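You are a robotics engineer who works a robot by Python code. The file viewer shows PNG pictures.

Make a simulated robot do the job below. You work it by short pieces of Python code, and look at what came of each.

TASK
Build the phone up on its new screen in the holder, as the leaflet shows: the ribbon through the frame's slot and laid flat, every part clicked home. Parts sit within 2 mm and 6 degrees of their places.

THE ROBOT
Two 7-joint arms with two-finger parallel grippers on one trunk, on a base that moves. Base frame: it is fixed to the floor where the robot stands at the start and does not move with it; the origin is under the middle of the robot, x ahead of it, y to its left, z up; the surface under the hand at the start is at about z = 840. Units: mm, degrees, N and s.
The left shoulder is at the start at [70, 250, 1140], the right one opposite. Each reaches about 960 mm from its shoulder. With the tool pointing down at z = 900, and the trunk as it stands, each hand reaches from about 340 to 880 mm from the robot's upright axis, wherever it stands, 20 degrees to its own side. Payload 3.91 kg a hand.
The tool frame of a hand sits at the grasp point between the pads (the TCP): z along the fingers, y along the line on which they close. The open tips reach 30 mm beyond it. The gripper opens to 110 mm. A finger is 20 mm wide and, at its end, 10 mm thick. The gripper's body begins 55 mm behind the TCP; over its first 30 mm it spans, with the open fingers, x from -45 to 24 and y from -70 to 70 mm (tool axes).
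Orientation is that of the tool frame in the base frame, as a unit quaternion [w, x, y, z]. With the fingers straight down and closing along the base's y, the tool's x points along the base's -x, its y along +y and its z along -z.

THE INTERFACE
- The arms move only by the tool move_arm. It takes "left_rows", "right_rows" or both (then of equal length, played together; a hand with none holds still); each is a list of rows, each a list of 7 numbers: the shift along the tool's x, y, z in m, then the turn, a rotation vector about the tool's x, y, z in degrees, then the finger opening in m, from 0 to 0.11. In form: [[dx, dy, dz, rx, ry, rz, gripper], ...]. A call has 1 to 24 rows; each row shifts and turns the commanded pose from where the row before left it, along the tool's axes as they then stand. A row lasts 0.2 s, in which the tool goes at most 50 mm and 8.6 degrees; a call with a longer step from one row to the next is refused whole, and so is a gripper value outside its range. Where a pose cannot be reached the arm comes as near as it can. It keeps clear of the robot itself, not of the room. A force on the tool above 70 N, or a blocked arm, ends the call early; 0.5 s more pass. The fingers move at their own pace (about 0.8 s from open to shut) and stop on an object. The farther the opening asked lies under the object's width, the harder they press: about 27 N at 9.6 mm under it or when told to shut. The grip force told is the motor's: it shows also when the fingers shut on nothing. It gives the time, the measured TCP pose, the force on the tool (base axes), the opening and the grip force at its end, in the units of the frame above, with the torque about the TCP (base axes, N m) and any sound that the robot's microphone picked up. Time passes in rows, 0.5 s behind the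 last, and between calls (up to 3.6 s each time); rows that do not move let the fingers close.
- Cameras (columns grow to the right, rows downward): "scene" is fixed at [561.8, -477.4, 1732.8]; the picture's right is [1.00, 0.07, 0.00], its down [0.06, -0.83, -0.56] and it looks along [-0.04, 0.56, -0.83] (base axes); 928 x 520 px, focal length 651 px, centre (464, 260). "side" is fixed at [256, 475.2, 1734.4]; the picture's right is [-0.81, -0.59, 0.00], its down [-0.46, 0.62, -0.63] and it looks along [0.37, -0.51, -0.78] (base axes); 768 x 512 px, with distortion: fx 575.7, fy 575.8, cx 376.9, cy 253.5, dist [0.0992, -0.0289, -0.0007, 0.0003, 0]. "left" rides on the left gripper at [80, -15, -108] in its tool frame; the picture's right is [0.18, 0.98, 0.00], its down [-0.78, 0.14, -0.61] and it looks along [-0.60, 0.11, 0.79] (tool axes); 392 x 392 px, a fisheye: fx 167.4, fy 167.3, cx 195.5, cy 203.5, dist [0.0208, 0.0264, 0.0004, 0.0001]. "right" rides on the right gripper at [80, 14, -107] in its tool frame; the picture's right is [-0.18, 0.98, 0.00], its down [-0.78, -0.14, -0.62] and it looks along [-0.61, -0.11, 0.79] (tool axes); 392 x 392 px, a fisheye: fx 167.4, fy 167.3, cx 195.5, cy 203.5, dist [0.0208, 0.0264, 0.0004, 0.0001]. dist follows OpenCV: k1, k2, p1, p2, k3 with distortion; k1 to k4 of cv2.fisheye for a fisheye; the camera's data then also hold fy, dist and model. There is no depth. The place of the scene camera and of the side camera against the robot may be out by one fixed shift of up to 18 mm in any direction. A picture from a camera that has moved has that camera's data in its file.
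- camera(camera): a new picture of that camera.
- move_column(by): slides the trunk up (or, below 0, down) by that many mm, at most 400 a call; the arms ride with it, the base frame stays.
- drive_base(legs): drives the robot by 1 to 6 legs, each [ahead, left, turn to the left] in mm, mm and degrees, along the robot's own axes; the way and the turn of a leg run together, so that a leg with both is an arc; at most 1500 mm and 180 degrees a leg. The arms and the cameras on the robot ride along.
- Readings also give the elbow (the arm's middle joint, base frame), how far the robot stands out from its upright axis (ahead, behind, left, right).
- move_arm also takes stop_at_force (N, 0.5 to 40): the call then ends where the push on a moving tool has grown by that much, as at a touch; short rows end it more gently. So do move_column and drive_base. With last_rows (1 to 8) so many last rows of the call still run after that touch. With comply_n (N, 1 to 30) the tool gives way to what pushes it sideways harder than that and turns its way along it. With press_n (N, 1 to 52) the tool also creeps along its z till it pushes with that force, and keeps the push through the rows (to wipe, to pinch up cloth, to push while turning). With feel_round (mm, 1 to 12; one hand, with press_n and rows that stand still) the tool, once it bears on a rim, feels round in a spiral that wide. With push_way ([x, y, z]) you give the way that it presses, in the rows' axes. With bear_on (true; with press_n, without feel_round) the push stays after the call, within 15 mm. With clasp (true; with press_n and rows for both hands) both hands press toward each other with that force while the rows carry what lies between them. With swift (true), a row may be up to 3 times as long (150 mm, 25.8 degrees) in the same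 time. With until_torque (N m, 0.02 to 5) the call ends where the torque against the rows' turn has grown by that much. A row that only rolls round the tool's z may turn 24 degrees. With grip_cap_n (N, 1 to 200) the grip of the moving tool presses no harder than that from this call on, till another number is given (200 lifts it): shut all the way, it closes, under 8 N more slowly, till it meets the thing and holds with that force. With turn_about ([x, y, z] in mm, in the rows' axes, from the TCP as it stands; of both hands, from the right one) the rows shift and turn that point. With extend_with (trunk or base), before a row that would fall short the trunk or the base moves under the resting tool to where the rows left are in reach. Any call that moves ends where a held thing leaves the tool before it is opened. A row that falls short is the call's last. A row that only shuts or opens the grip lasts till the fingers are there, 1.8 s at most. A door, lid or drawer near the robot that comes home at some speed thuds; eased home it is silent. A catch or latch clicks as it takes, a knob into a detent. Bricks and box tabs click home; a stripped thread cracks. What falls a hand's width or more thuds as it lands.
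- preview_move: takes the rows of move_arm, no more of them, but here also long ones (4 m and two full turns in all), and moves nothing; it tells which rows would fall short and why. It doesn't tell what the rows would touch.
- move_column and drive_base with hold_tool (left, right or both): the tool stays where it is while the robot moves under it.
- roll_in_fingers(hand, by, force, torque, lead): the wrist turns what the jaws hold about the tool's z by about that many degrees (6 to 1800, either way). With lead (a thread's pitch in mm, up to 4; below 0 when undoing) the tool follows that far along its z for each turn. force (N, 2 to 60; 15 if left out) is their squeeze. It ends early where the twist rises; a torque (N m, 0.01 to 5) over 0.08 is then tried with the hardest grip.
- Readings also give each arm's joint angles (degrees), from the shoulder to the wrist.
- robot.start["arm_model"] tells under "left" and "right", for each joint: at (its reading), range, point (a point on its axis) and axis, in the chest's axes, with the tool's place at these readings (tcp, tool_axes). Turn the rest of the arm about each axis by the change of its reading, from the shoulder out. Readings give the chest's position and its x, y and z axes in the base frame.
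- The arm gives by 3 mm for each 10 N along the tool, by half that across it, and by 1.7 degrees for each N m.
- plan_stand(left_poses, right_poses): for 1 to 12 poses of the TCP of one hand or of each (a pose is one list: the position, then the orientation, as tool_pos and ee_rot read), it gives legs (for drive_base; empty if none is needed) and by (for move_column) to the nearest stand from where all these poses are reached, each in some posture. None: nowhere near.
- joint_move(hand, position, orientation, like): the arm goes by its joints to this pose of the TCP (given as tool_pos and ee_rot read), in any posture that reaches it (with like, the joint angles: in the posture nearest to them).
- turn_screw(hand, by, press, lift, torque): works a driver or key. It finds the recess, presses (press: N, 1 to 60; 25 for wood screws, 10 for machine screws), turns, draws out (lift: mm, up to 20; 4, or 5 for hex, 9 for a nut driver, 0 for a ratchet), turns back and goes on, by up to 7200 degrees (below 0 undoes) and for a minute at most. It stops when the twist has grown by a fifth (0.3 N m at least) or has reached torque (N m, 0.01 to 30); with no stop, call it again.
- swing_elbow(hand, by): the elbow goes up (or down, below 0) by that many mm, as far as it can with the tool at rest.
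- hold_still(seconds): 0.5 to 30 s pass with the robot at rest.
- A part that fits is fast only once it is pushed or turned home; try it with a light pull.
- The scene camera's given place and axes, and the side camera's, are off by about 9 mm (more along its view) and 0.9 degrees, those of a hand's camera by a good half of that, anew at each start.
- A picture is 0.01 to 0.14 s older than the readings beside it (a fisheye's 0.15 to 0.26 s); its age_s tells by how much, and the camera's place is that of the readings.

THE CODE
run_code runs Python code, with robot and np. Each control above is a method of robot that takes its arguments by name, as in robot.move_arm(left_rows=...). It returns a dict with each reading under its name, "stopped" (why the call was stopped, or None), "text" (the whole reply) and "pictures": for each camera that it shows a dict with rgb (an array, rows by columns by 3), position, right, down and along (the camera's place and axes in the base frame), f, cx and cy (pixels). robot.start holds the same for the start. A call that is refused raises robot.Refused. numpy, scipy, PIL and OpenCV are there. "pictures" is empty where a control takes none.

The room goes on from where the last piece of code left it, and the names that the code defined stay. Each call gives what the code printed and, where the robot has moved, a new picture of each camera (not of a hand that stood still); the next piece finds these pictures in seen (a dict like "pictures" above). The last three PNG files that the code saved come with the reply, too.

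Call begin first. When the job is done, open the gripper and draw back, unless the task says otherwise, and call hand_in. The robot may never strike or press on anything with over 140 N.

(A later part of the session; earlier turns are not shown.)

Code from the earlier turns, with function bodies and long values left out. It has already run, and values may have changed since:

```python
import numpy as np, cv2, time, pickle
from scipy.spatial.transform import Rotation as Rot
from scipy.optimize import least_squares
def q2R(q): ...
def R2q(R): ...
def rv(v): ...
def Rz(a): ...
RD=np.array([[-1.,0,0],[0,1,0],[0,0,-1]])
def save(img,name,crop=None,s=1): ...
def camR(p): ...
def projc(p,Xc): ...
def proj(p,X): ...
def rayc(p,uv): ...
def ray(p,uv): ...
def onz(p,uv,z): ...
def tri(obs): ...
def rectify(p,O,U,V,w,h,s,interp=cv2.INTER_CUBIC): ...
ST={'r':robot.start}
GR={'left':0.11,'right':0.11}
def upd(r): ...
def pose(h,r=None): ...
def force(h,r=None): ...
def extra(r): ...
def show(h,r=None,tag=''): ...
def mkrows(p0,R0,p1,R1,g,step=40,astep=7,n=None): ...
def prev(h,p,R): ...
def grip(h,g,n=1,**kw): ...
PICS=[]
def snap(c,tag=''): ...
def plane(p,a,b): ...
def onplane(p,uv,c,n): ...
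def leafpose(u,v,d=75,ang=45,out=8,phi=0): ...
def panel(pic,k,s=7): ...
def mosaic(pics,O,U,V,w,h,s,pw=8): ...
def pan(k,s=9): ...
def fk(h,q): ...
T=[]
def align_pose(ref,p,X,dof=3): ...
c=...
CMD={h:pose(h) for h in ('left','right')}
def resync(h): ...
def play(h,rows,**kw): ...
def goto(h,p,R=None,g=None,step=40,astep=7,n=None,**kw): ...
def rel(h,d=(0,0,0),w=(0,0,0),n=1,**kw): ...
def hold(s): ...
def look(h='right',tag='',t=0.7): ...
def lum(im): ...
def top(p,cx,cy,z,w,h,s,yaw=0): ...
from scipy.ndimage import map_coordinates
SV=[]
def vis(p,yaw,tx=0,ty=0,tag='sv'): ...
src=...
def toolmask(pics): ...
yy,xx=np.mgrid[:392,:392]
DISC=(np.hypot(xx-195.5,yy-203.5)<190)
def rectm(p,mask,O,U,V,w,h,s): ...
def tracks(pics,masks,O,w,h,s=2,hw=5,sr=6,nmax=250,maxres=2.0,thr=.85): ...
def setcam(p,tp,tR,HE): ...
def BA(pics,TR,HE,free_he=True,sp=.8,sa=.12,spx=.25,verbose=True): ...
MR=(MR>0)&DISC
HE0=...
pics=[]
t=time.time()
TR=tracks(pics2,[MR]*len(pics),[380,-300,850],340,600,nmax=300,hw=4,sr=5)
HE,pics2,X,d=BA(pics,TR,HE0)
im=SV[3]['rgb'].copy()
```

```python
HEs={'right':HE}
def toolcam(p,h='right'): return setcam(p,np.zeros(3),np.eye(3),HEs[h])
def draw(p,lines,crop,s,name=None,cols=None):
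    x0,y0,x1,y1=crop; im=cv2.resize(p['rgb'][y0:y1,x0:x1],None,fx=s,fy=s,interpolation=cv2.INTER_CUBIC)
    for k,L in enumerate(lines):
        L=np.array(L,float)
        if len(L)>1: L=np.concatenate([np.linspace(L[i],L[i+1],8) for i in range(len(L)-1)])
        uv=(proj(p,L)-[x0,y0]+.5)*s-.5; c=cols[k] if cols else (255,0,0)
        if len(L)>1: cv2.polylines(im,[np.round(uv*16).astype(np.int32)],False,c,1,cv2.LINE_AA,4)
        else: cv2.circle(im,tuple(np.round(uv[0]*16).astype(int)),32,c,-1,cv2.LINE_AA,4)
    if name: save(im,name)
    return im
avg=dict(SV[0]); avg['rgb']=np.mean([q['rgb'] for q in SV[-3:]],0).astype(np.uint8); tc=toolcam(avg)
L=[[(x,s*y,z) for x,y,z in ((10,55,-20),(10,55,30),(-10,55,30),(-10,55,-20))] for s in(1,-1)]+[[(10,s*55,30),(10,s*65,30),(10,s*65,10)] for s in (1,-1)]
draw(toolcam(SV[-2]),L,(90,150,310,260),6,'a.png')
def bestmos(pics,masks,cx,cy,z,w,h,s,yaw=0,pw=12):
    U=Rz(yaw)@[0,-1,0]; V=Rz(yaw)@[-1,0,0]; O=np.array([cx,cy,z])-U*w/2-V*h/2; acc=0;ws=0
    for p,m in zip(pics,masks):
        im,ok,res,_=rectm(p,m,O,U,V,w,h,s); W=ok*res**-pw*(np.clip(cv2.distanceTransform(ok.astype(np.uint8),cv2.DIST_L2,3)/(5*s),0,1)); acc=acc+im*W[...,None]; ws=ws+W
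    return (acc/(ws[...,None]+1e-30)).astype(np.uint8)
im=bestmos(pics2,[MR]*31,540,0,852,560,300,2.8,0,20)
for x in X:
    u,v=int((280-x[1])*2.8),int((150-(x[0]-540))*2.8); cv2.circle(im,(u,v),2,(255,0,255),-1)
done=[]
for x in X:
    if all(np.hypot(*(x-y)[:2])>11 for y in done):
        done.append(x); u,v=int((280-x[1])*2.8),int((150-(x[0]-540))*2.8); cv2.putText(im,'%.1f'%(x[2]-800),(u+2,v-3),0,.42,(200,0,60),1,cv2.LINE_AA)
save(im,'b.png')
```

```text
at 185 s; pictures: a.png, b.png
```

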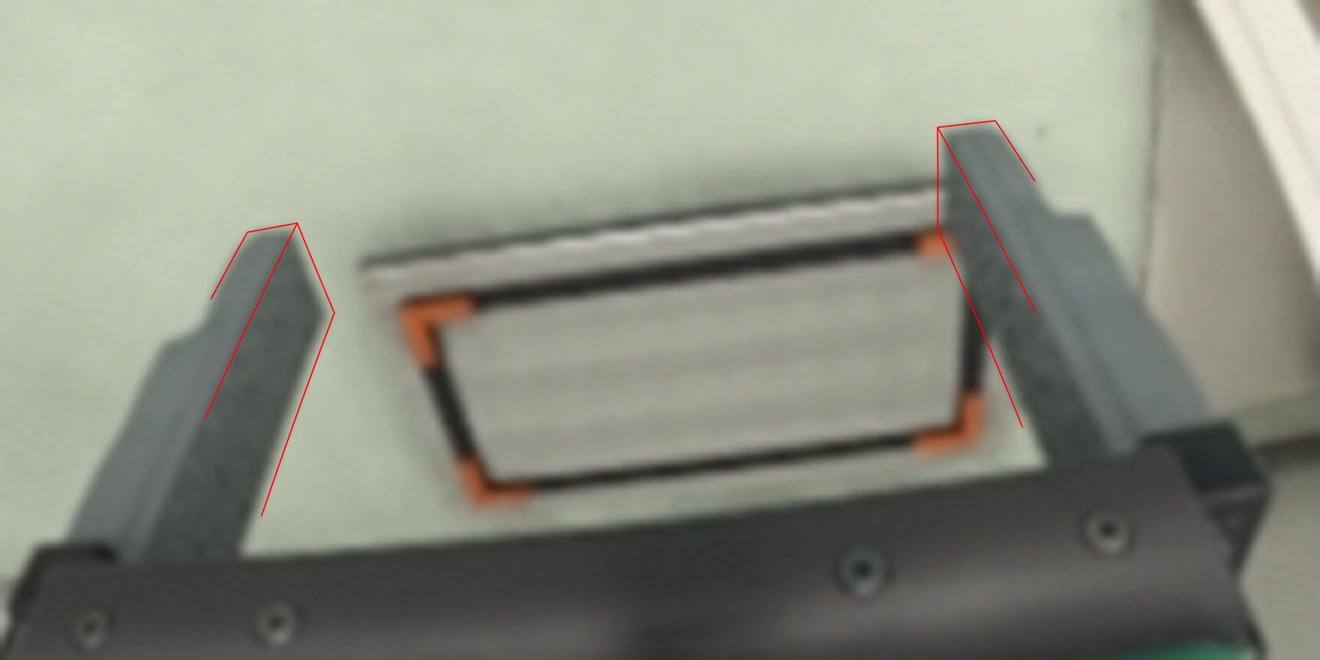

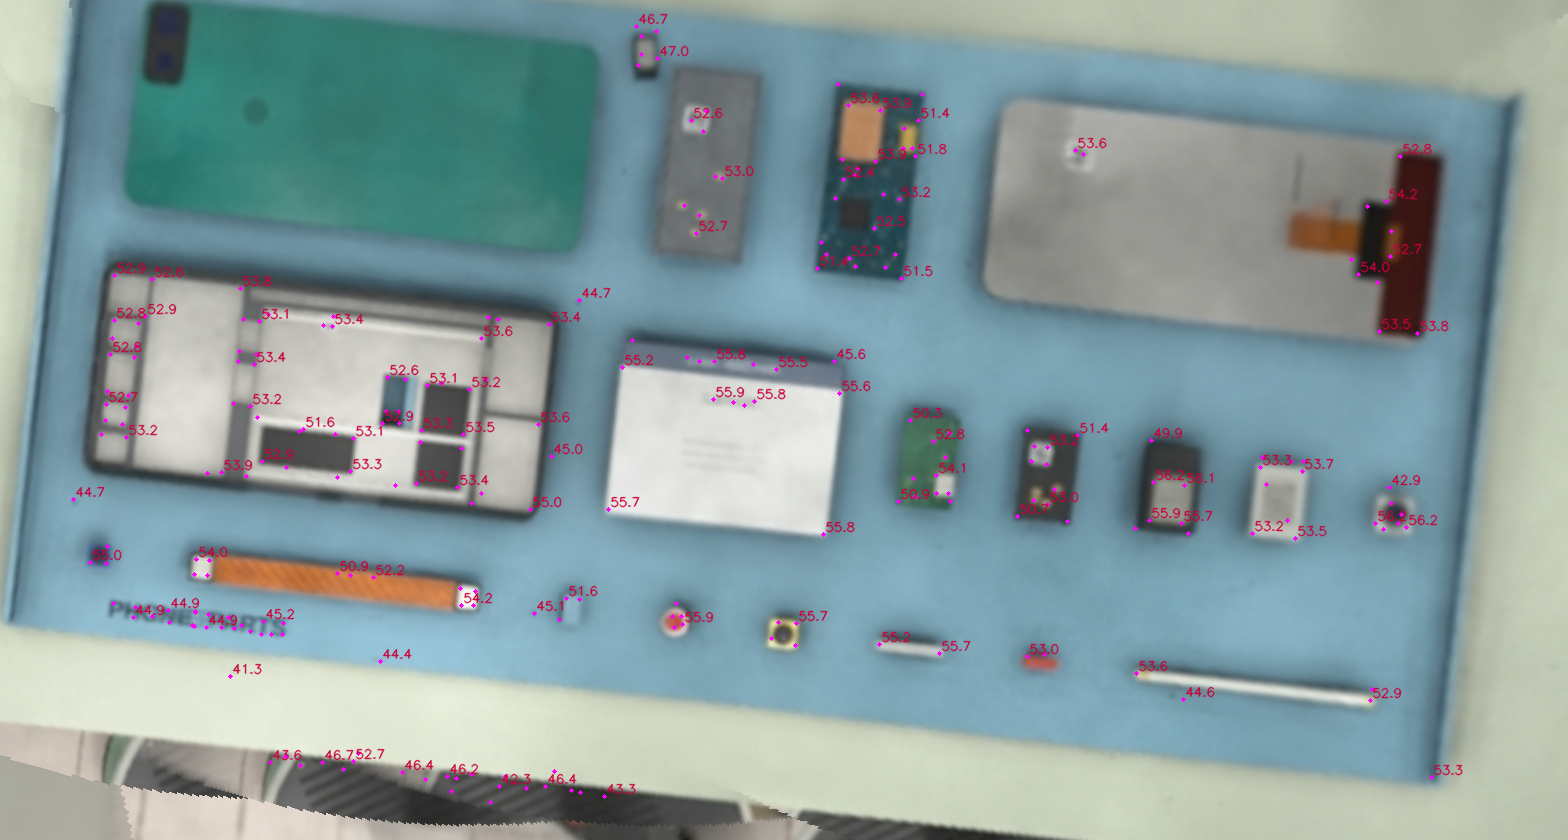

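```python
resync('left'); goto('left',[330,440,1130],Rz(40)@RD); show('left')
goto('right',[760,-100,1000],Rz(-6)@RD)
def campose(C,yaw,a,h='right'):
    R=Rz(yaw)@rv([0,-a,0])@RD; return np.array(C,float)-R@HEs[h][0],R
def viewpose(T,yaw,a=42,H=72,dep=52,h='right'):
    C=np.array(T,float)+Rz(yaw)@[-H/np.tan(np.radians(dep)),0,H]; return campose(C,yaw,a,h)
CL=[]
def close(T,yaw,**k):
    p,R=viewpose(T,yaw,**k); low=min((p+R@[10,s*65,30])[2] for s in(1,-1)); assert low>866,low
    r=goto('right',p,R,step=30)
    if r['stopped'] or 'out of reach' in r['text']: show('right'); raise SystemExit
    q=look('right','cl'); CL.append(q); return q
p,R=viewpose([560,100,853],-6,H=130); print(prev('right',p,R)); goto('right',p,R)
for T_ in ([570,95,853],[572,135,853],[578,180,853],[582,228,853],[545,232,853],[540,185,853],[535,140,853],[530,95,853]): close(T_,-6)
show('right'); print(ST['r']['right_joint angles'],ST['r']['right_elbow'])
def cal(q,h='right'):
    tp=(q['tp']+q['position']-q['tR']@HE0[0])/2 if h=='right' else q['tp']
    r=setcam(q,tp,q['tR'],HEs[h]); r['tp']=tp; return r
save(np.hstack([CL[1]['rgb'][:220],CL[4]['rgb'][:220]]),'a.png',s=2)
```

```text
left p [ 328.2  441.7 1127.4] rot [-0.23 -0.12 39.88] F [ 0.8  0.7 -0.9] w 109.9 g 0.0 |  left joints allow a turn about the tool's z of: [60.0, -290.0]
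every row is in reach
 right p [614.3  68.3 900. ] rot [ -2.34 -41.84  -5.51] F [ 0.1 -0.1  0.4] w 110.1 g 0.2 |  
[93.4, 26.6, -108.9, 118.8, -130.2, 98.0, -53.9] [629.9, -246.6, 1151.5]
at 204 s; pictures: scene, right, left, side, a.png
```

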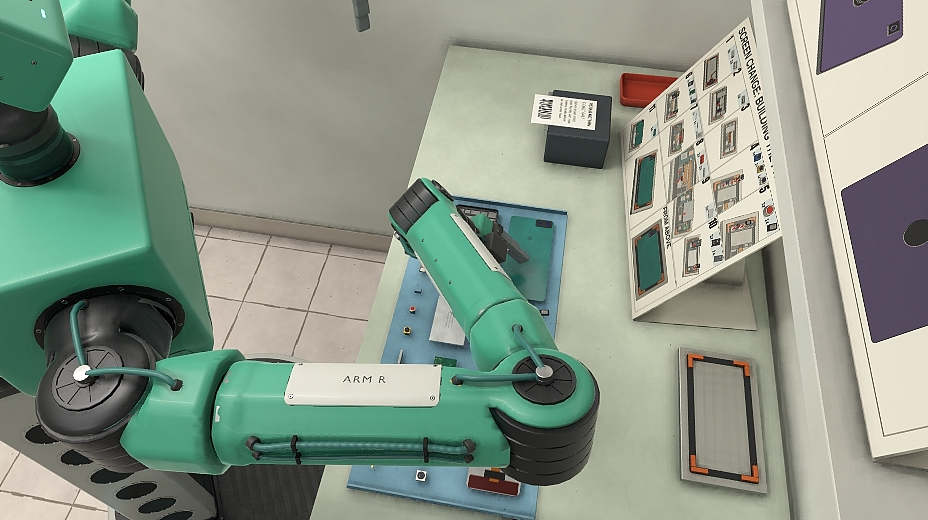

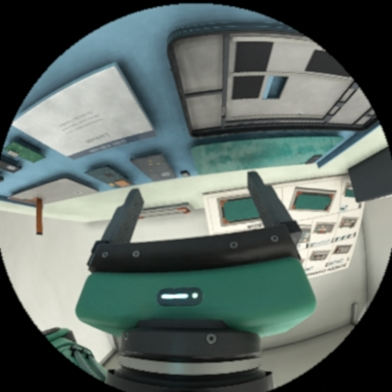

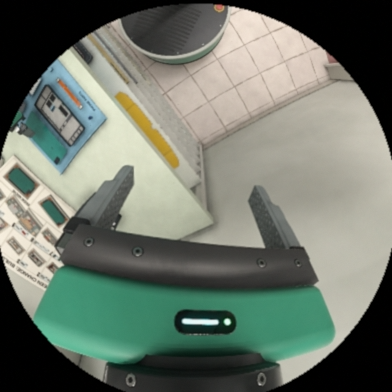

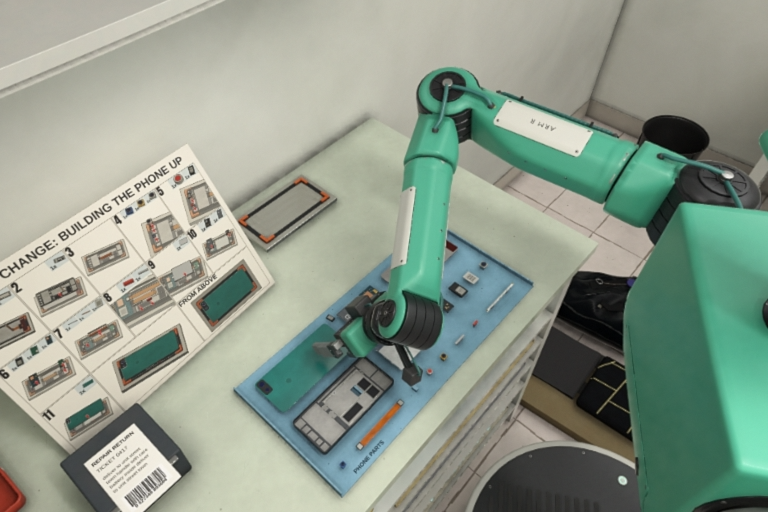

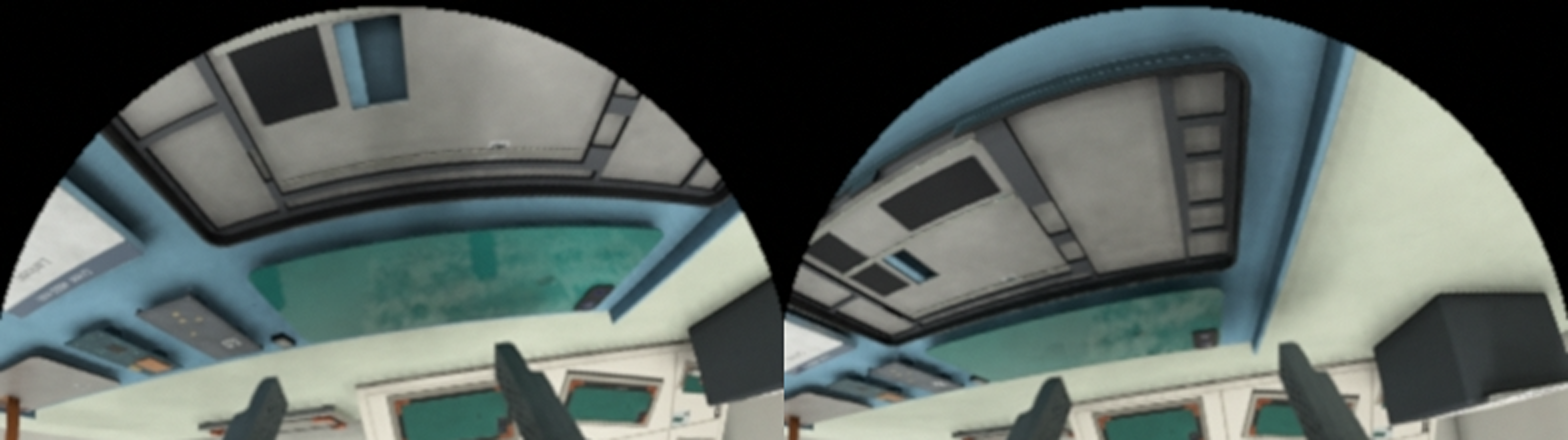

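```python
def turn_to(T,yaw,via):
    for y in via:
        p,R=viewpose(T,y,H=130,a=30); r=goto('right',p,R)
        if 'out of reach' in r['text']: raise SystemExit
turn_to([555,170,853],-96,[-6,-50,-96])
for T_ in ([560,228,853],[555,170,853],[548,110,853],[470,228,853],[460,130,853],[450,50,853],[445,-20,853],[520,10,853],[640,40,853]): close(T_,-96)
turn_to([555,100,853],-186,[-96,-140,-186])
for T_ in ([545,100,853],[548,165,853],[552,228,853],[520,165,853],[470,205,853],[455,110,853],[448,30,853]): close(T_,-186)
show('right'); print(ST['r']['right_joint angles'],ST['r']['right_elbow'])
turn_to([555,100,853],-186,[-186,-140,-96])
allp=pics+[cal(q) for q in CL]
t=time.time(); _,p3,_,_=BA(pics,TR,HE,free_he=False,verbose=False)
TR2=tracks(pics2+allp[31:],[MR]*len(allp),[410,-120,853],280,390,s=3,hw=3.5,sr=4,nmax=300,maxres=1.4); print(time.time()-t)
HE2,allc,X2,d=BA(allp,TR+TR2,HE0)
CLc=allc[31:]
save(bestmos(CLc,[MR]*len(CLc),551,165,853,180,95,9,-6,16),'a.png')
```

```text
right p [364.4  55.8 900.3] rot [ 62.56  -3.15 162.87] F [-0.1  0.2  1.3] w 110.1 g 0.0 |  
[102.8, 28.0, -121.1, 123.2, -45.9, 47.9, 95.1] [627.6, -260.0, 1213.1]
28.770757913589478
BA obs 5102 pts 483 median px 0.173 he [  88.74   17.64 -113.4 ] drot [ 0.1   0.62 -0.48] pose sd [0.48 0.47 0.42 0.06 0.06 0.08]
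he sd [0.19 0.14 0.31 0.03 0.04 0.03]
at 249 s; pictures: scene, right, side, a.png
```

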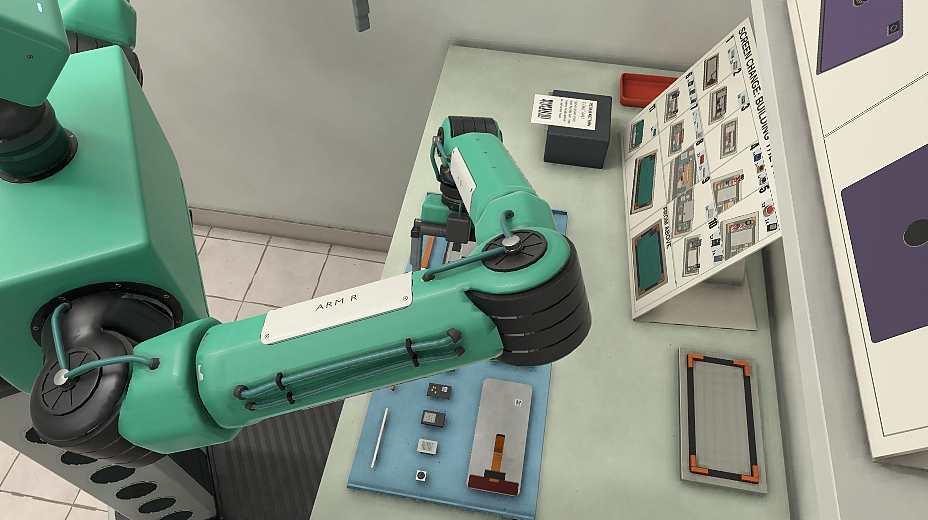

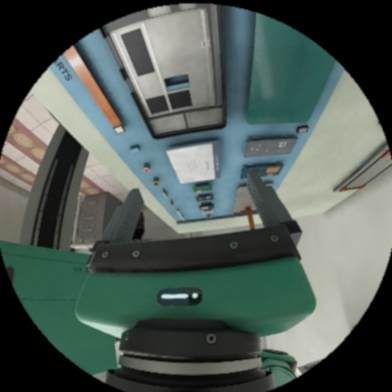

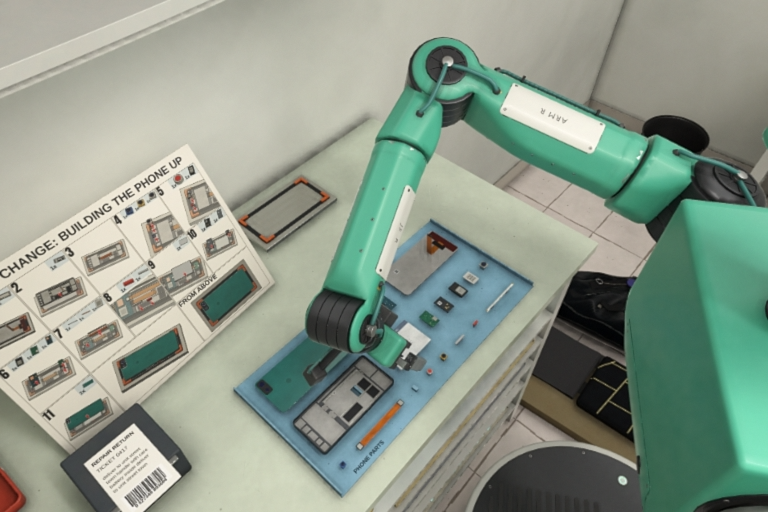

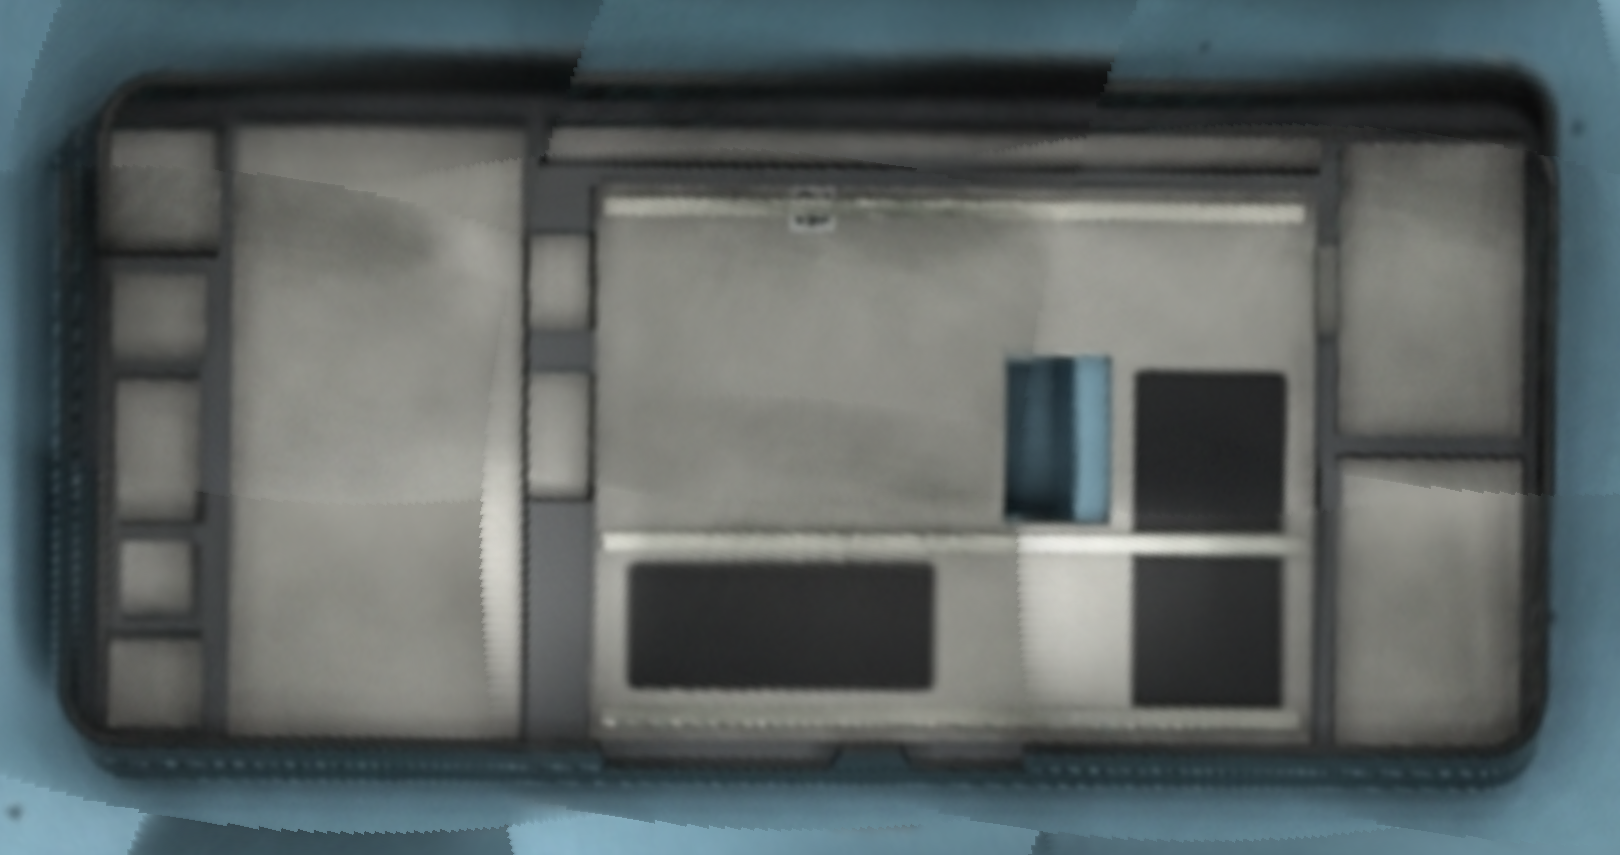

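```python
HEs['right']=HE2; HE=HE2
def persp(p,T,w,h,s):
    T=np.array(T,float); d=T-p['position']; d/=np.linalg.norm(d); U=np.cross(d,[0,0,1]); 
    if np.linalg.norm(U)<.2: U=-p['right']
    U=U/np.linalg.norm(U); V=np.cross(d,U); return rectify(p,T-U*w/2-V*h/2,U,V,w,h,s)
def bright(im,g=.7): return (255*np.clip(im/np.percentile(im,99.5),0,1)**g).astype(np.uint8)
for i,q in enumerate(CLc): print(i,q['position'],end='; ')
FC=np.array([551,165,853.]); 
def FP(u,v,z=853,yaw=-6.5): return np.array([551,165,0])+Rz(yaw)@[u,v,z]
save(np.vstack([bright(persp(CLc[i],FP(-30,-5),110,36,14)) for i in (5,20)]),'a.png')
save(np.vstack([np.hstack([bright(persp(CLc[i],FP(0,70),80,50,10)) for i in ii]) for ii in((8,4),(19,3))]),'b.png')
save(np.vstack([bright(top(CLc[i],*FP(-34,0)[:2],z,110,24,14,-6.5)) for i,z in ((5,857),(6,857),(20,857),(9,857))]),'c.png')
```

```text
0 [514.11  99.22 923.72]; 1 [515.95 140.21 924.28]; 2 [522.07 185.53 924.88]; 3 [526.73 232.42 925.26]; 4 [490.32 236.45 925.41]; 5 [485.73 189.09 925.4 ]; 6 [479.95 144.57 924.82]; 7 [474.45  99.71 925.69]; 8 [567.03 283.02 924.34]; 9 [559.63 223.67 924.56]; 10 [554.09 164.45 924.56]; 11 [476.54 283.06 924.55]; 12 [467.82 182.65 924.18]; 13 [457.93 103.79 926.15]; 14 [450.35  33.12 925.5 ]; 15 [526.05  63.51 925.01]; 16 [646.34  94.04 923.45]; 17 [599.92  92.35 924.35]; 18 [603.83 157.52 923.66]; 19 [608.88 221.28 924.41]; 20 [576.8  158.05 924.42]; 21 [525.25 198.4  924.17]; 22 [511.47 102.54 923.69]; 23 [503.57  23.92 924.9 ];
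at 249 s; pictures: a.png, b.png, c.png
```

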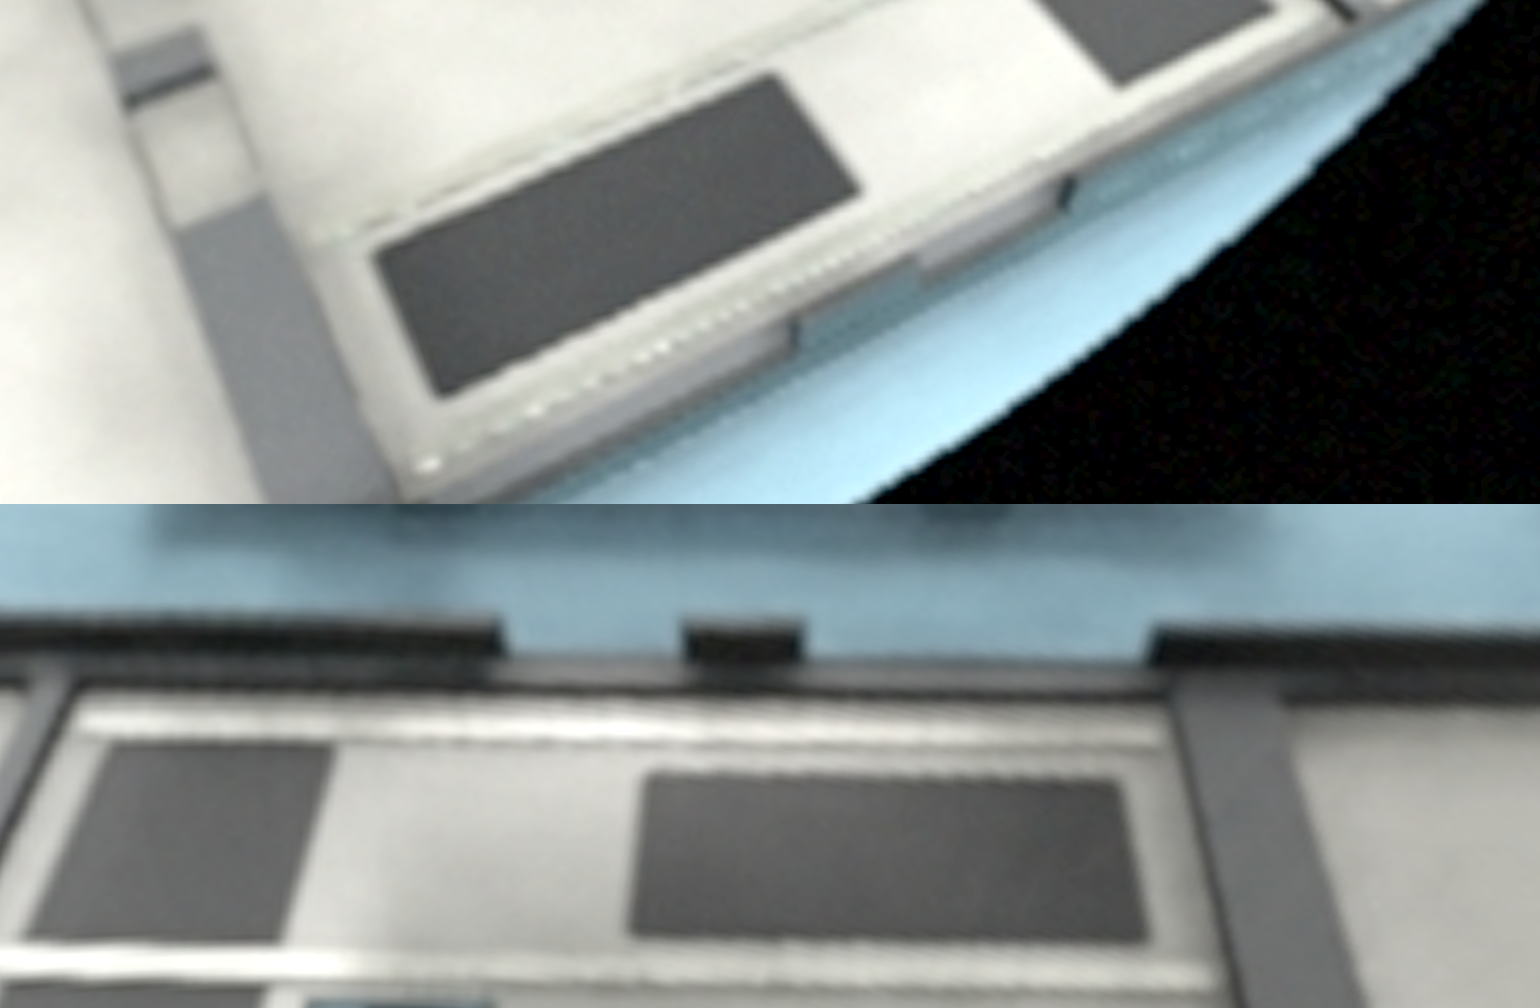

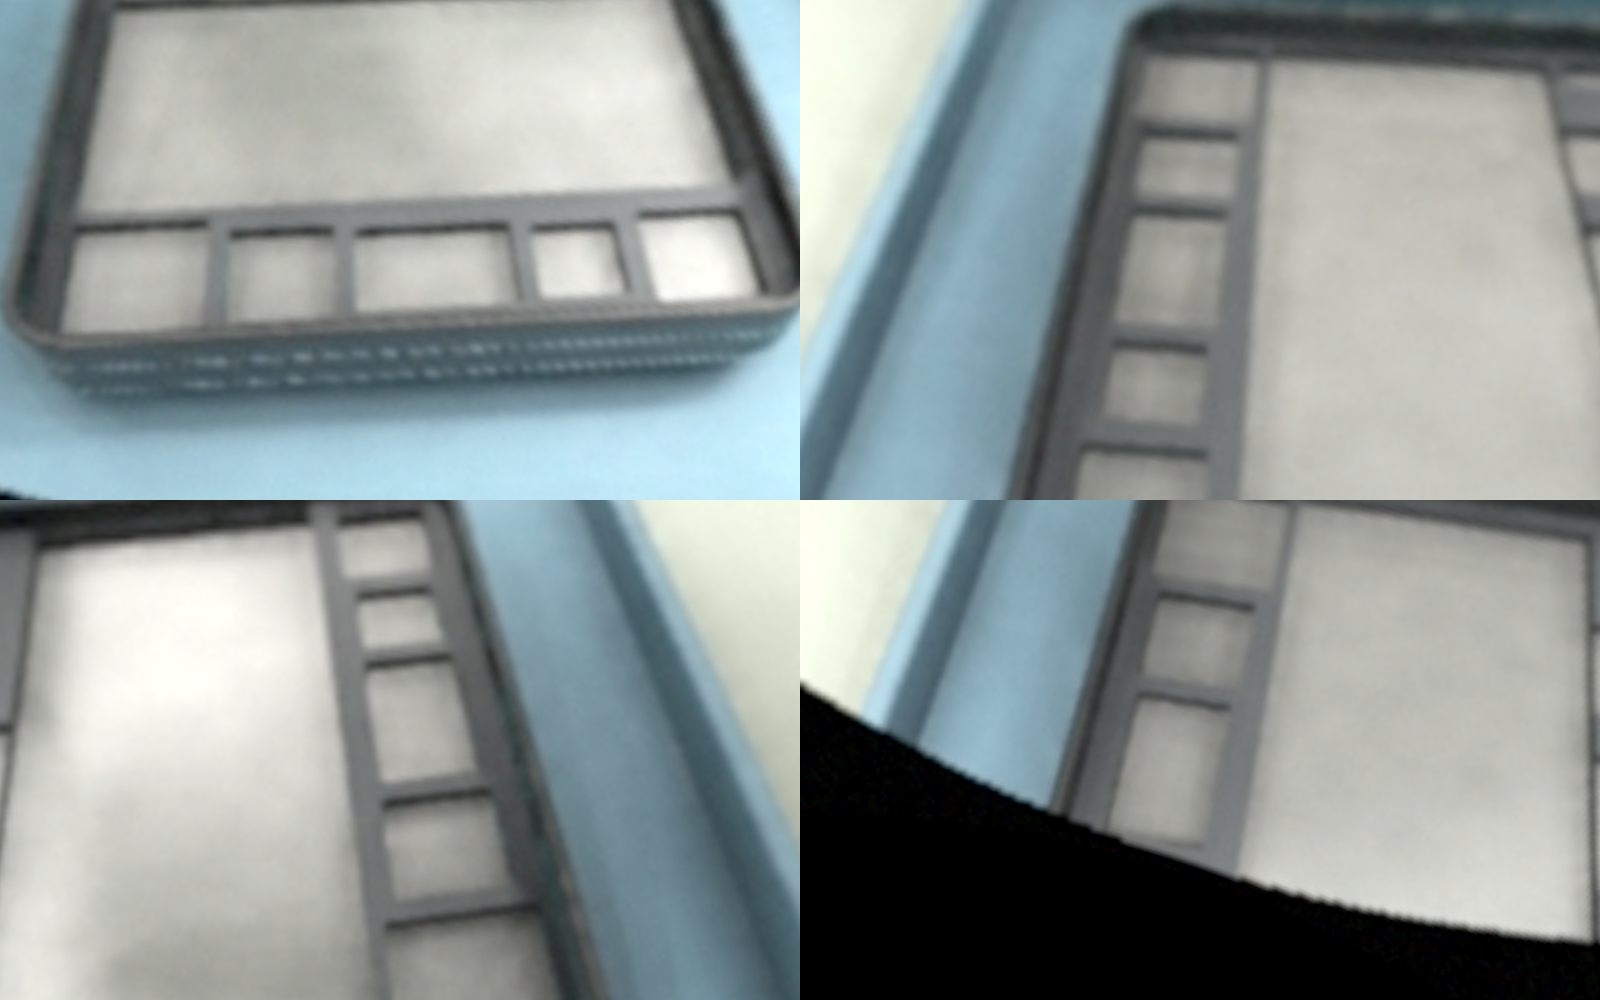

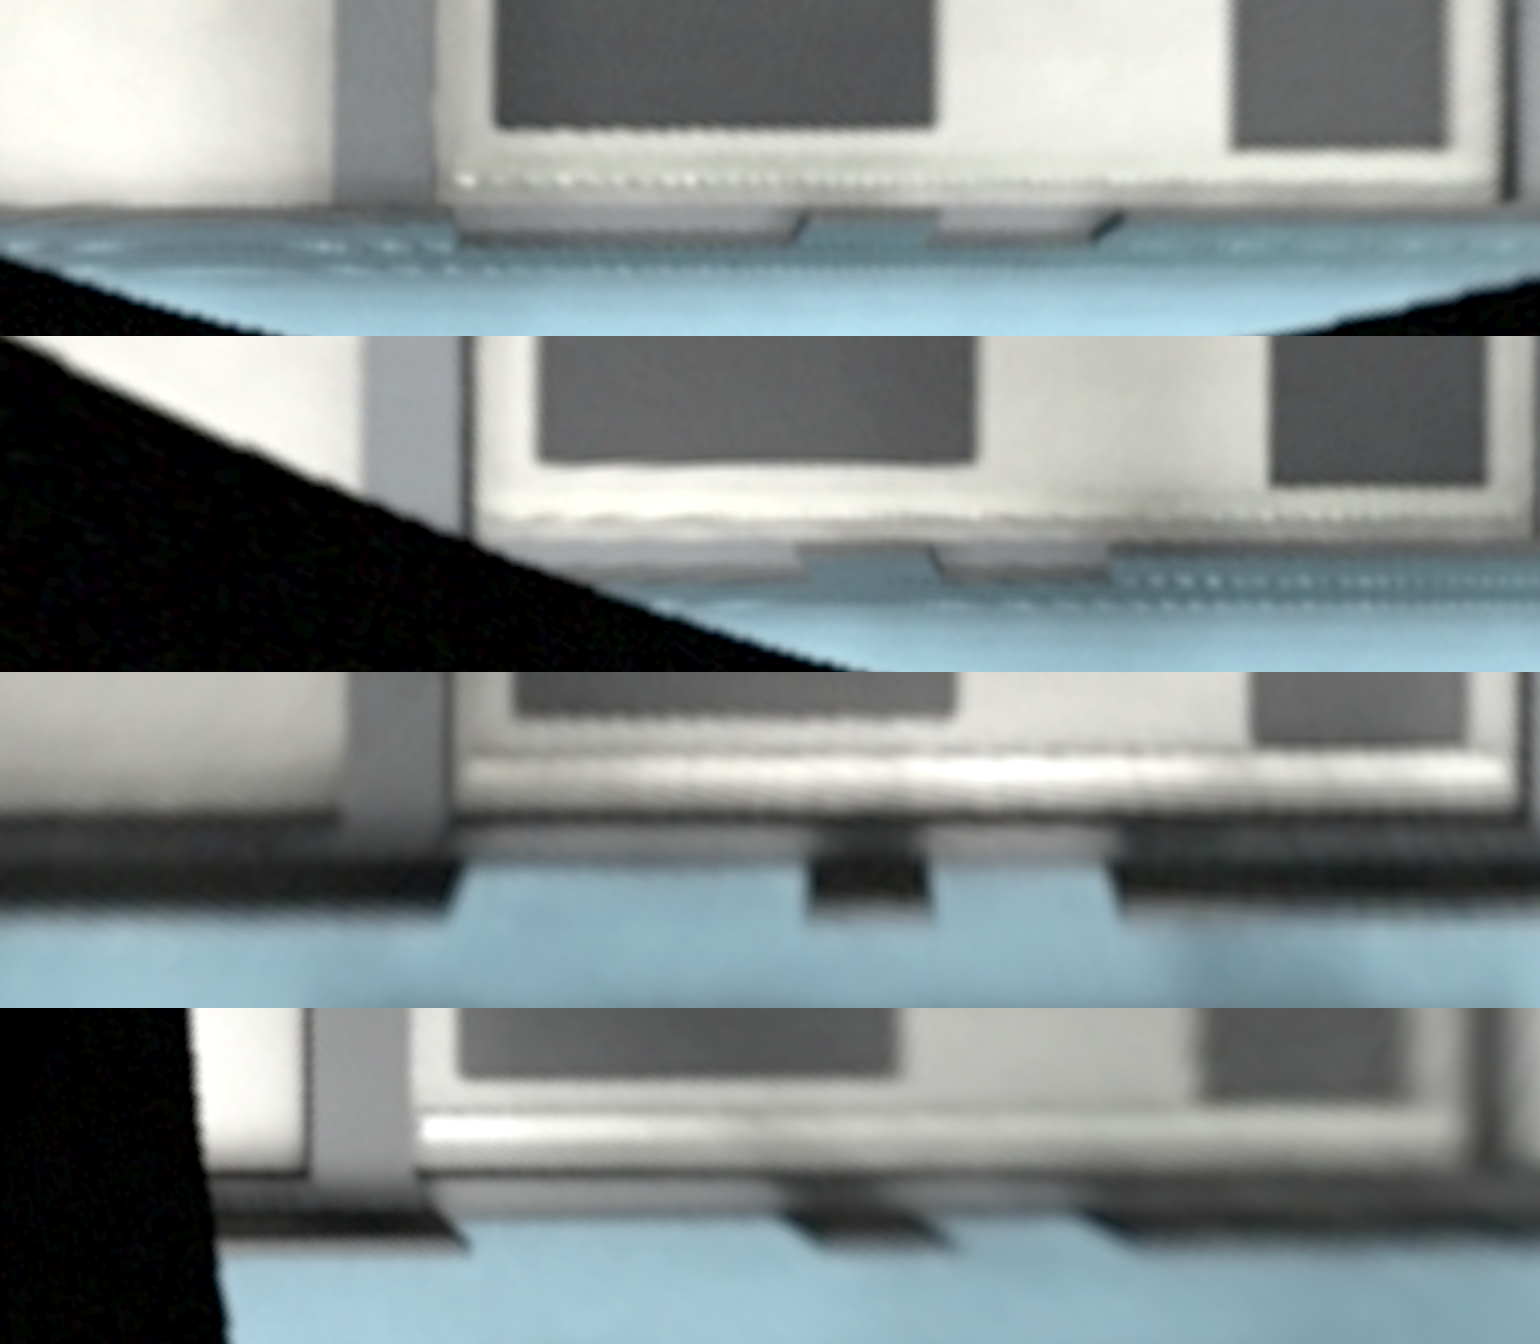

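```python
src = r'''
def chan(p,c):
    k='_c'+str(c)
    if k not in p:
        im=p['rgb'].astype(float); p[k]=im@np.array({'L':[.33,.4,.27],'R':[1,0,-1],'G':[-.8,1,-.2],'B':[0,0,1]}.get(c,c) if isinstance(c,str) else c,float)
    return p[k]
def edge(p,A,B,N,pol=0,sr=1.5,c='L',mask=None,ret=False):
    """offset (mm along N) of the image edge near segment AB; pol=+1: brighter along +N"""
    n=max(3,int(np.linalg.norm(B-A)/.5)); t=np.arange(-sr-.6,sr+.61,.1)
    X=np.linspace(A,B,n)[:,None]+t[None,:,None]*N; uv=proj(p,X)
    if uv.min()<1 or uv.max()>390: return None
    ok=(MR if mask is None else mask)[np.round(uv[...,1]).astype(int),np.round(uv[...,0]).astype(int)].all(1)
    if ok.sum()<max(3,.4*n): return None
    uv=uv[ok]; pr=map_coordinates(chan(p,c),[uv[...,1],uv[...,0]],order=3,prefilter=False).mean(0)
    g=np.gradient(pr)*10; g=np.abs(g) if pol==0 else g*pol
    i=6+np.argmax(g[6:-6])
    if i==6 or i==len(g)-7 or g[i]<=0: return None
    d=(g[i-1]-g[i+1])/(2*(g[i-1]+g[i+1]-2*g[i])+1e-12)
    tg=uv[-1,i]-uv[0,i]; tg/=np.linalg.norm(tg)+1e-9; nn=(uv[len(uv)//2,i+5]-uv[len(uv)//2,i-5]); pxmm=abs(nn[0]*tg[1]-nn[1]*tg[0])
    return t[i]+d*.1,g[i]/pxmm,pxmm,ok.sum()*.5
class Fr:
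    def __init__(s,o,yaw=0,R=None): s.o=np.array(o,float); s.R=Rz(yaw) if R is None else R
    @property
    def yaw(s): return float(np.degrees(np.arctan2(s.R[1,0],s.R[0,0])))
    def __call__(s,*a): 
        a=np.array(a[0] if len(a)==1 else a,float); return s.o+a@s.R.T
    def inv(s,X): return (np.asarray(X,float)-s.o)@s.R
    def __repr__(s): return 'Fr(%s yaw %.2f)'%(s.o,s.yaw)
def seg(F,ax,pos,a,b,z):
    if ax=='u': return F(pos,a,z),F(pos,b,z),F.R[:,0]
    return F(a,pos,z),F(b,pos,z),F.R[:,1]
def ortho(p,F,u0,u1,v0,v1,z,s,grid=0,g=.75,lines=None):
    im=rectify(p,F(u1,v1,z),-F.R[:,1],-F.R[:,0],v1-v0,u1-u0,s)
    if g: im=bright(im,g)
    return deco(im,u0,u1,v0,v1,s,grid,lines)
def deco(im,u0,u1,v0,v1,s,grid=0,lines=None):
    im=np.ascontiguousarray(im)
    if grid:
        for v in np.arange(np.ceil(v0/grid)*grid,v1,grid):
            x=int((v1-v)*s); cv2.line(im,(x,0),(x,7),(255,0,255),1); cv2.putText(im,'%g'%v,(x-8,18),0,.35,(255,0,255),1,cv2.LINE_AA)
        for u in np.arange(np.ceil(u0/grid)*grid,u1,grid):
            y=int((u1-u)*s); cv2.line(im,(0,y),(7,y),(255,0,255),1); cv2.putText(im,'%g'%u,(9,y+4),0,.35,(255,0,255),1,cv2.LINE_AA)
    for L in lines or []:
        L=np.array(L,float); xy=np.stack([(v1-L[:,1])*s-.5,(u1-L[:,0])*s-.5],1); cv2.polylines(im,[np.round(xy*16).astype(np.int32)],False,(255,0,0),1,cv2.LINE_AA,4)
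    return im
def rect(u0,u1,v0,v1,z=0): return np.array([(u0,v0,z),(u1,v0,z),(u1,v1,z),(u0,v1,z),(u0,v0,z)],float)
def crect(u,v,a,b,z=0): return rect(u-a/2,u+a/2,v-b/2,v+b/2,z)
def bright(im,g=.7): return (255*np.clip(im/np.percentile(im,99.5),0,1)**g).astype(np.uint8)
def persp(p,T,w,h,s):
    T=np.array(T,float); d=T-p['position']; d/=np.linalg.norm(d); U=np.cross(d,[0,0,1])
    if np.linalg.norm(U)<.2: U=-p['right']
    U=U/np.linalg.norm(U); V=np.cross(d,U); return rectify(p,T-U*w/2-V*h/2,U,V,w,h,s)
'''
open('h5.py','w').write(src); exec(src)
F0=Fr([551,165,853],-6.0)
def px(x,y): return (427.5-y)/9,(810-x)/9
# pockets from the mosaic (pixels): left, right, top, bottom
PK={'cam_s':(105,215,130,250),'cam_y':(112,207,273,363),'ear':(117,198,378,518),'cam_b':(121,193,541,617),'motor':(108,203,638,730),
    'main':(233,522,127,737),'n_flex':(532,590,234,328),'n_rib':(532,587,372,495),'bay':(597,1313,190,740),'coax':(550,1318,132,166),'sub':(1341,1524,146,436),'spk':(1339,1520,460,745),
    'pad1':(629,934,563,689),'pad2':(1135,1285,372,531),'pad3':(1133,1282,556,707),'slot':(1006,1111,357,521)}
E=[]
for k,(l,r_,t_,b_) in PK.items():
    u1,v1=px(l,t_);u0,v0=px(r_,b_); sg=-1 if k[:3] in('pad','slo') else 1
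    for ax,pos,a_,b2,pol in (('u',u0,v0,v1,1),('u',u1,v0,v1,-1),('v',v0,u0,u1,1),('v',v1,u0,u1,-1)):
        nseg=max(1,int((b2-a_)/16)); ee=np.linspace(a_+1.2,b2-1.2,nseg+1)
        for j in range(nseg): E.append((k,ax,pos,ee[j],ee[j+1],pol*sg,'lo' if pol==1 else 'hi'))
OB=[]
for e in E:
    k,ax,pos,a_,b_,pol,side=e; A,B,N=seg(F0,ax,pos,a_,b_,0)
    for i,q in enumerate(CLc):
        m=edge(q,A,B,N,pol)
        if m is None or m[2]<1.0 or m[1]<8: continue
        d=q['position']-(A+B)/2; OB.append((k,ax,side,pos+m[0],(a_+b_)/2,d@N/d[2],i,m[2],pol))
print(len(OB))
keys=sorted({o[:3] for o in OB}); ki={k:i for i,k in enumerate(keys)}
def outer(o): return (o[1]=='u' and abs(o[3])>32.5) or (o[1]=='v' and abs(o[3])>76)
use=[o for o in OB if not(outer(o) and o[5]*o[8]<0)]
def res(x):
    zf,zt,zp,dy,bias=x[:5]; out=[]
    for o in use:
        z=zp if o[0][:3]=='pad' else zf if o[0]=='slot' else (zf if o[5]*o[8]>0 else zt)
        c=x[5:5+3*24].reshape(24,3)[o[6]]; 
        out.append((x[77+ki[o[:3]]]-z*o[5]+(-1 if o[1]=='u' else 1)*o[4]*np.radians(dy)+c[0 if o[1]=='u' else 1]+c[2]*o[5]-o[3])*o[7])
    return np.r_[out,x[5:77]*.5,bias,(x[77:]-x0[77:])*1e-3]
x0=np.r_[np.zeros(77),[np.median([o[3] for o in OB if o[:3]==k]) for k in keys]]
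s=least_squares(res,x0,loss='soft_l1',f_scale=.15); print('zf,zt,zp,dyaw',s.x[:4],np.median(np.abs(s.fun)))
FM={}
for k in PK:
    v=[s.x[77+ki[(k,a_,sd)]] if (k,a_,sd) in ki else np.nan for a_ in 'uv' for sd in('lo','hi')]; FM[k]=v
    print(k,np.array(v),'c',np.array([v[0]+v[1],v[2]+v[3]])/2,'size',np.array([v[1]-v[0],v[3]-v[2]]))
FITF=s.x[:4]
```

```text
629
zf,zt,zp,dyaw [-0.43  1.12 -0.52 -0.48] 0.07781904578968873
cam_s [19.04 32.7  65.68 79.29] c [25.87 72.48] size [13.66 13.61]
cam_y [ 6.55 17.24 67.27 77.8 ] c [11.89 72.53] size [10.69 10.53]
ear [-10.68   4.7   67.76  77.29] c [-2.99 72.53] size [15.37  9.53]
cam_b [-21.28 -12.8   68.32  76.83] c [-17.04  72.58] size [8.48 8.5 ]
motor [-34.4  -23.84  67.16  77.84] c [-29.12  72.5 ] size [10.56 10.68]
main [-35.45  33.25  31.86  64.32] c [-1.1  48.09] size [68.7  32.45]
n_flex [10.73 21.21 24.49 31.49] c [15.97 27.99] size [10.47  7.  ]
n_rib [-7.88  5.84 24.53 31.5 ] c [-1.02 28.01] size [13.72  6.97]
bay [-35.13  27.11 -56.22  24.17] c [ -4.01 -16.02] size [62.23 80.38]
coax [ 28.94  33.06 -56.67  29.46] c [ 31.  -13.6] size [ 4.12 86.13]
sub [ -0.77  32.66 -79.35 -58.84] c [ 15.95 -69.1 ] size [33.44 20.5 ]
spk [-35.32  -2.85 -79.3  -58.75] c [-19.09 -69.02] size [32.48 20.55]
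pad1 [-28.82 -15.06 -13.84  20.02] c [-21.94   3.09] size [13.76 33.86]
pad2 [-11.41   6.83 -52.89 -36.05] c [ -2.29 -44.47] size [18.24 16.84]
pad3 [-30.73 -13.82 -52.84 -36.  ] c [-22.28 -44.42] size [16.91 16.84]
slot [-10.57   8.08 -33.66 -21.57] c [ -1.25 -27.61] size [18.65 12.09]
at 249 s; pictures: none, as the robot has not moved
```

```python
FRM=Fr(Fr([551,165,852.55],-6.48)(-1.2,0,0),-6.48); print(FRM)
# ribbon tip
for i in (9,10,11,18,19): print(i,SV[i]['tp'],end=' ')
RC=Fr([590,-140,853],-6.5)
save(np.hstack([bright(persp(allc[i],RC(0,-50,20),110,100,4)) for i in (10,11,19,31+15)]),'a.png')
n0=len(CL)
turn_to([520,0,853],-96,[-96])
for T_ in ([515,-55,853],[508,-110,853],[440,-70,853],[430,-140,853]): close(T_,-96)
turn_to([560,-20,853],-6,[-96,-50,-6])
for T_ in ([625,-30,853],[630,30,853],[665,45,853],[535,-55,853]): close(T_,-6)
turn_to([560,-20,853],-6,[-6])
show('right')
```

```text
Fr([549.81 165.14 852.55] yaw -6.48)
9 [ 538.5 -101.7  964.3] 10 [ 540.6 -201.8  963.4] 11 [ 639.1 -178.9  964.7] 18 [ 563.1 -102.7  964.2] 19 [ 571.1 -201.5  965.9] REACH right p [ 408.3 -199.6  899.6] rot [-35.23 -31.55 -91.1 ] F [ 1.3 -1.2  0.3] w 110.1 g 0.0 |  right hand out of reach, approached as far as the arm can: row 3 (row 3: joint 4 at its end (1 is at the shoulder); short by 25.0 mm and 0.0 degrees) right joints allow a turn about the tool's z of: [130.0, -210.0]
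 right p [ 408.3 -199.6  899.6] rot [-35.23 -31.55 -91.1 ] F [ 1.3 -1.2  0.3] w 110.1 g 0.0 |  right hand out of reach, approached as far as the arm can: row 3 (row 3: joint 4 at its end (1 is at the shoulder); short by 25.0 mm and 0.0 degrees) right joints allow a turn about the tool's z of: [130.0, -210.0]
Traceback (most recent call last):
  File "code26", line 9, in <module>
    for T_ in ([515,-55,853],[508,-110,853],[440,-70,853],[430,-140,853]): close(T_,-96)
                                                                           ~~~~~^^^^^^^^
  File "code22", line 12, in close
    if r['stopped'] or 'out of reach' in r['text']: show('right'); raise SystemExit
                                                                   ^^^^^^^^^^^^^^^^
SystemExit
at 256 s; pictures: scene, right, side, a.png
```

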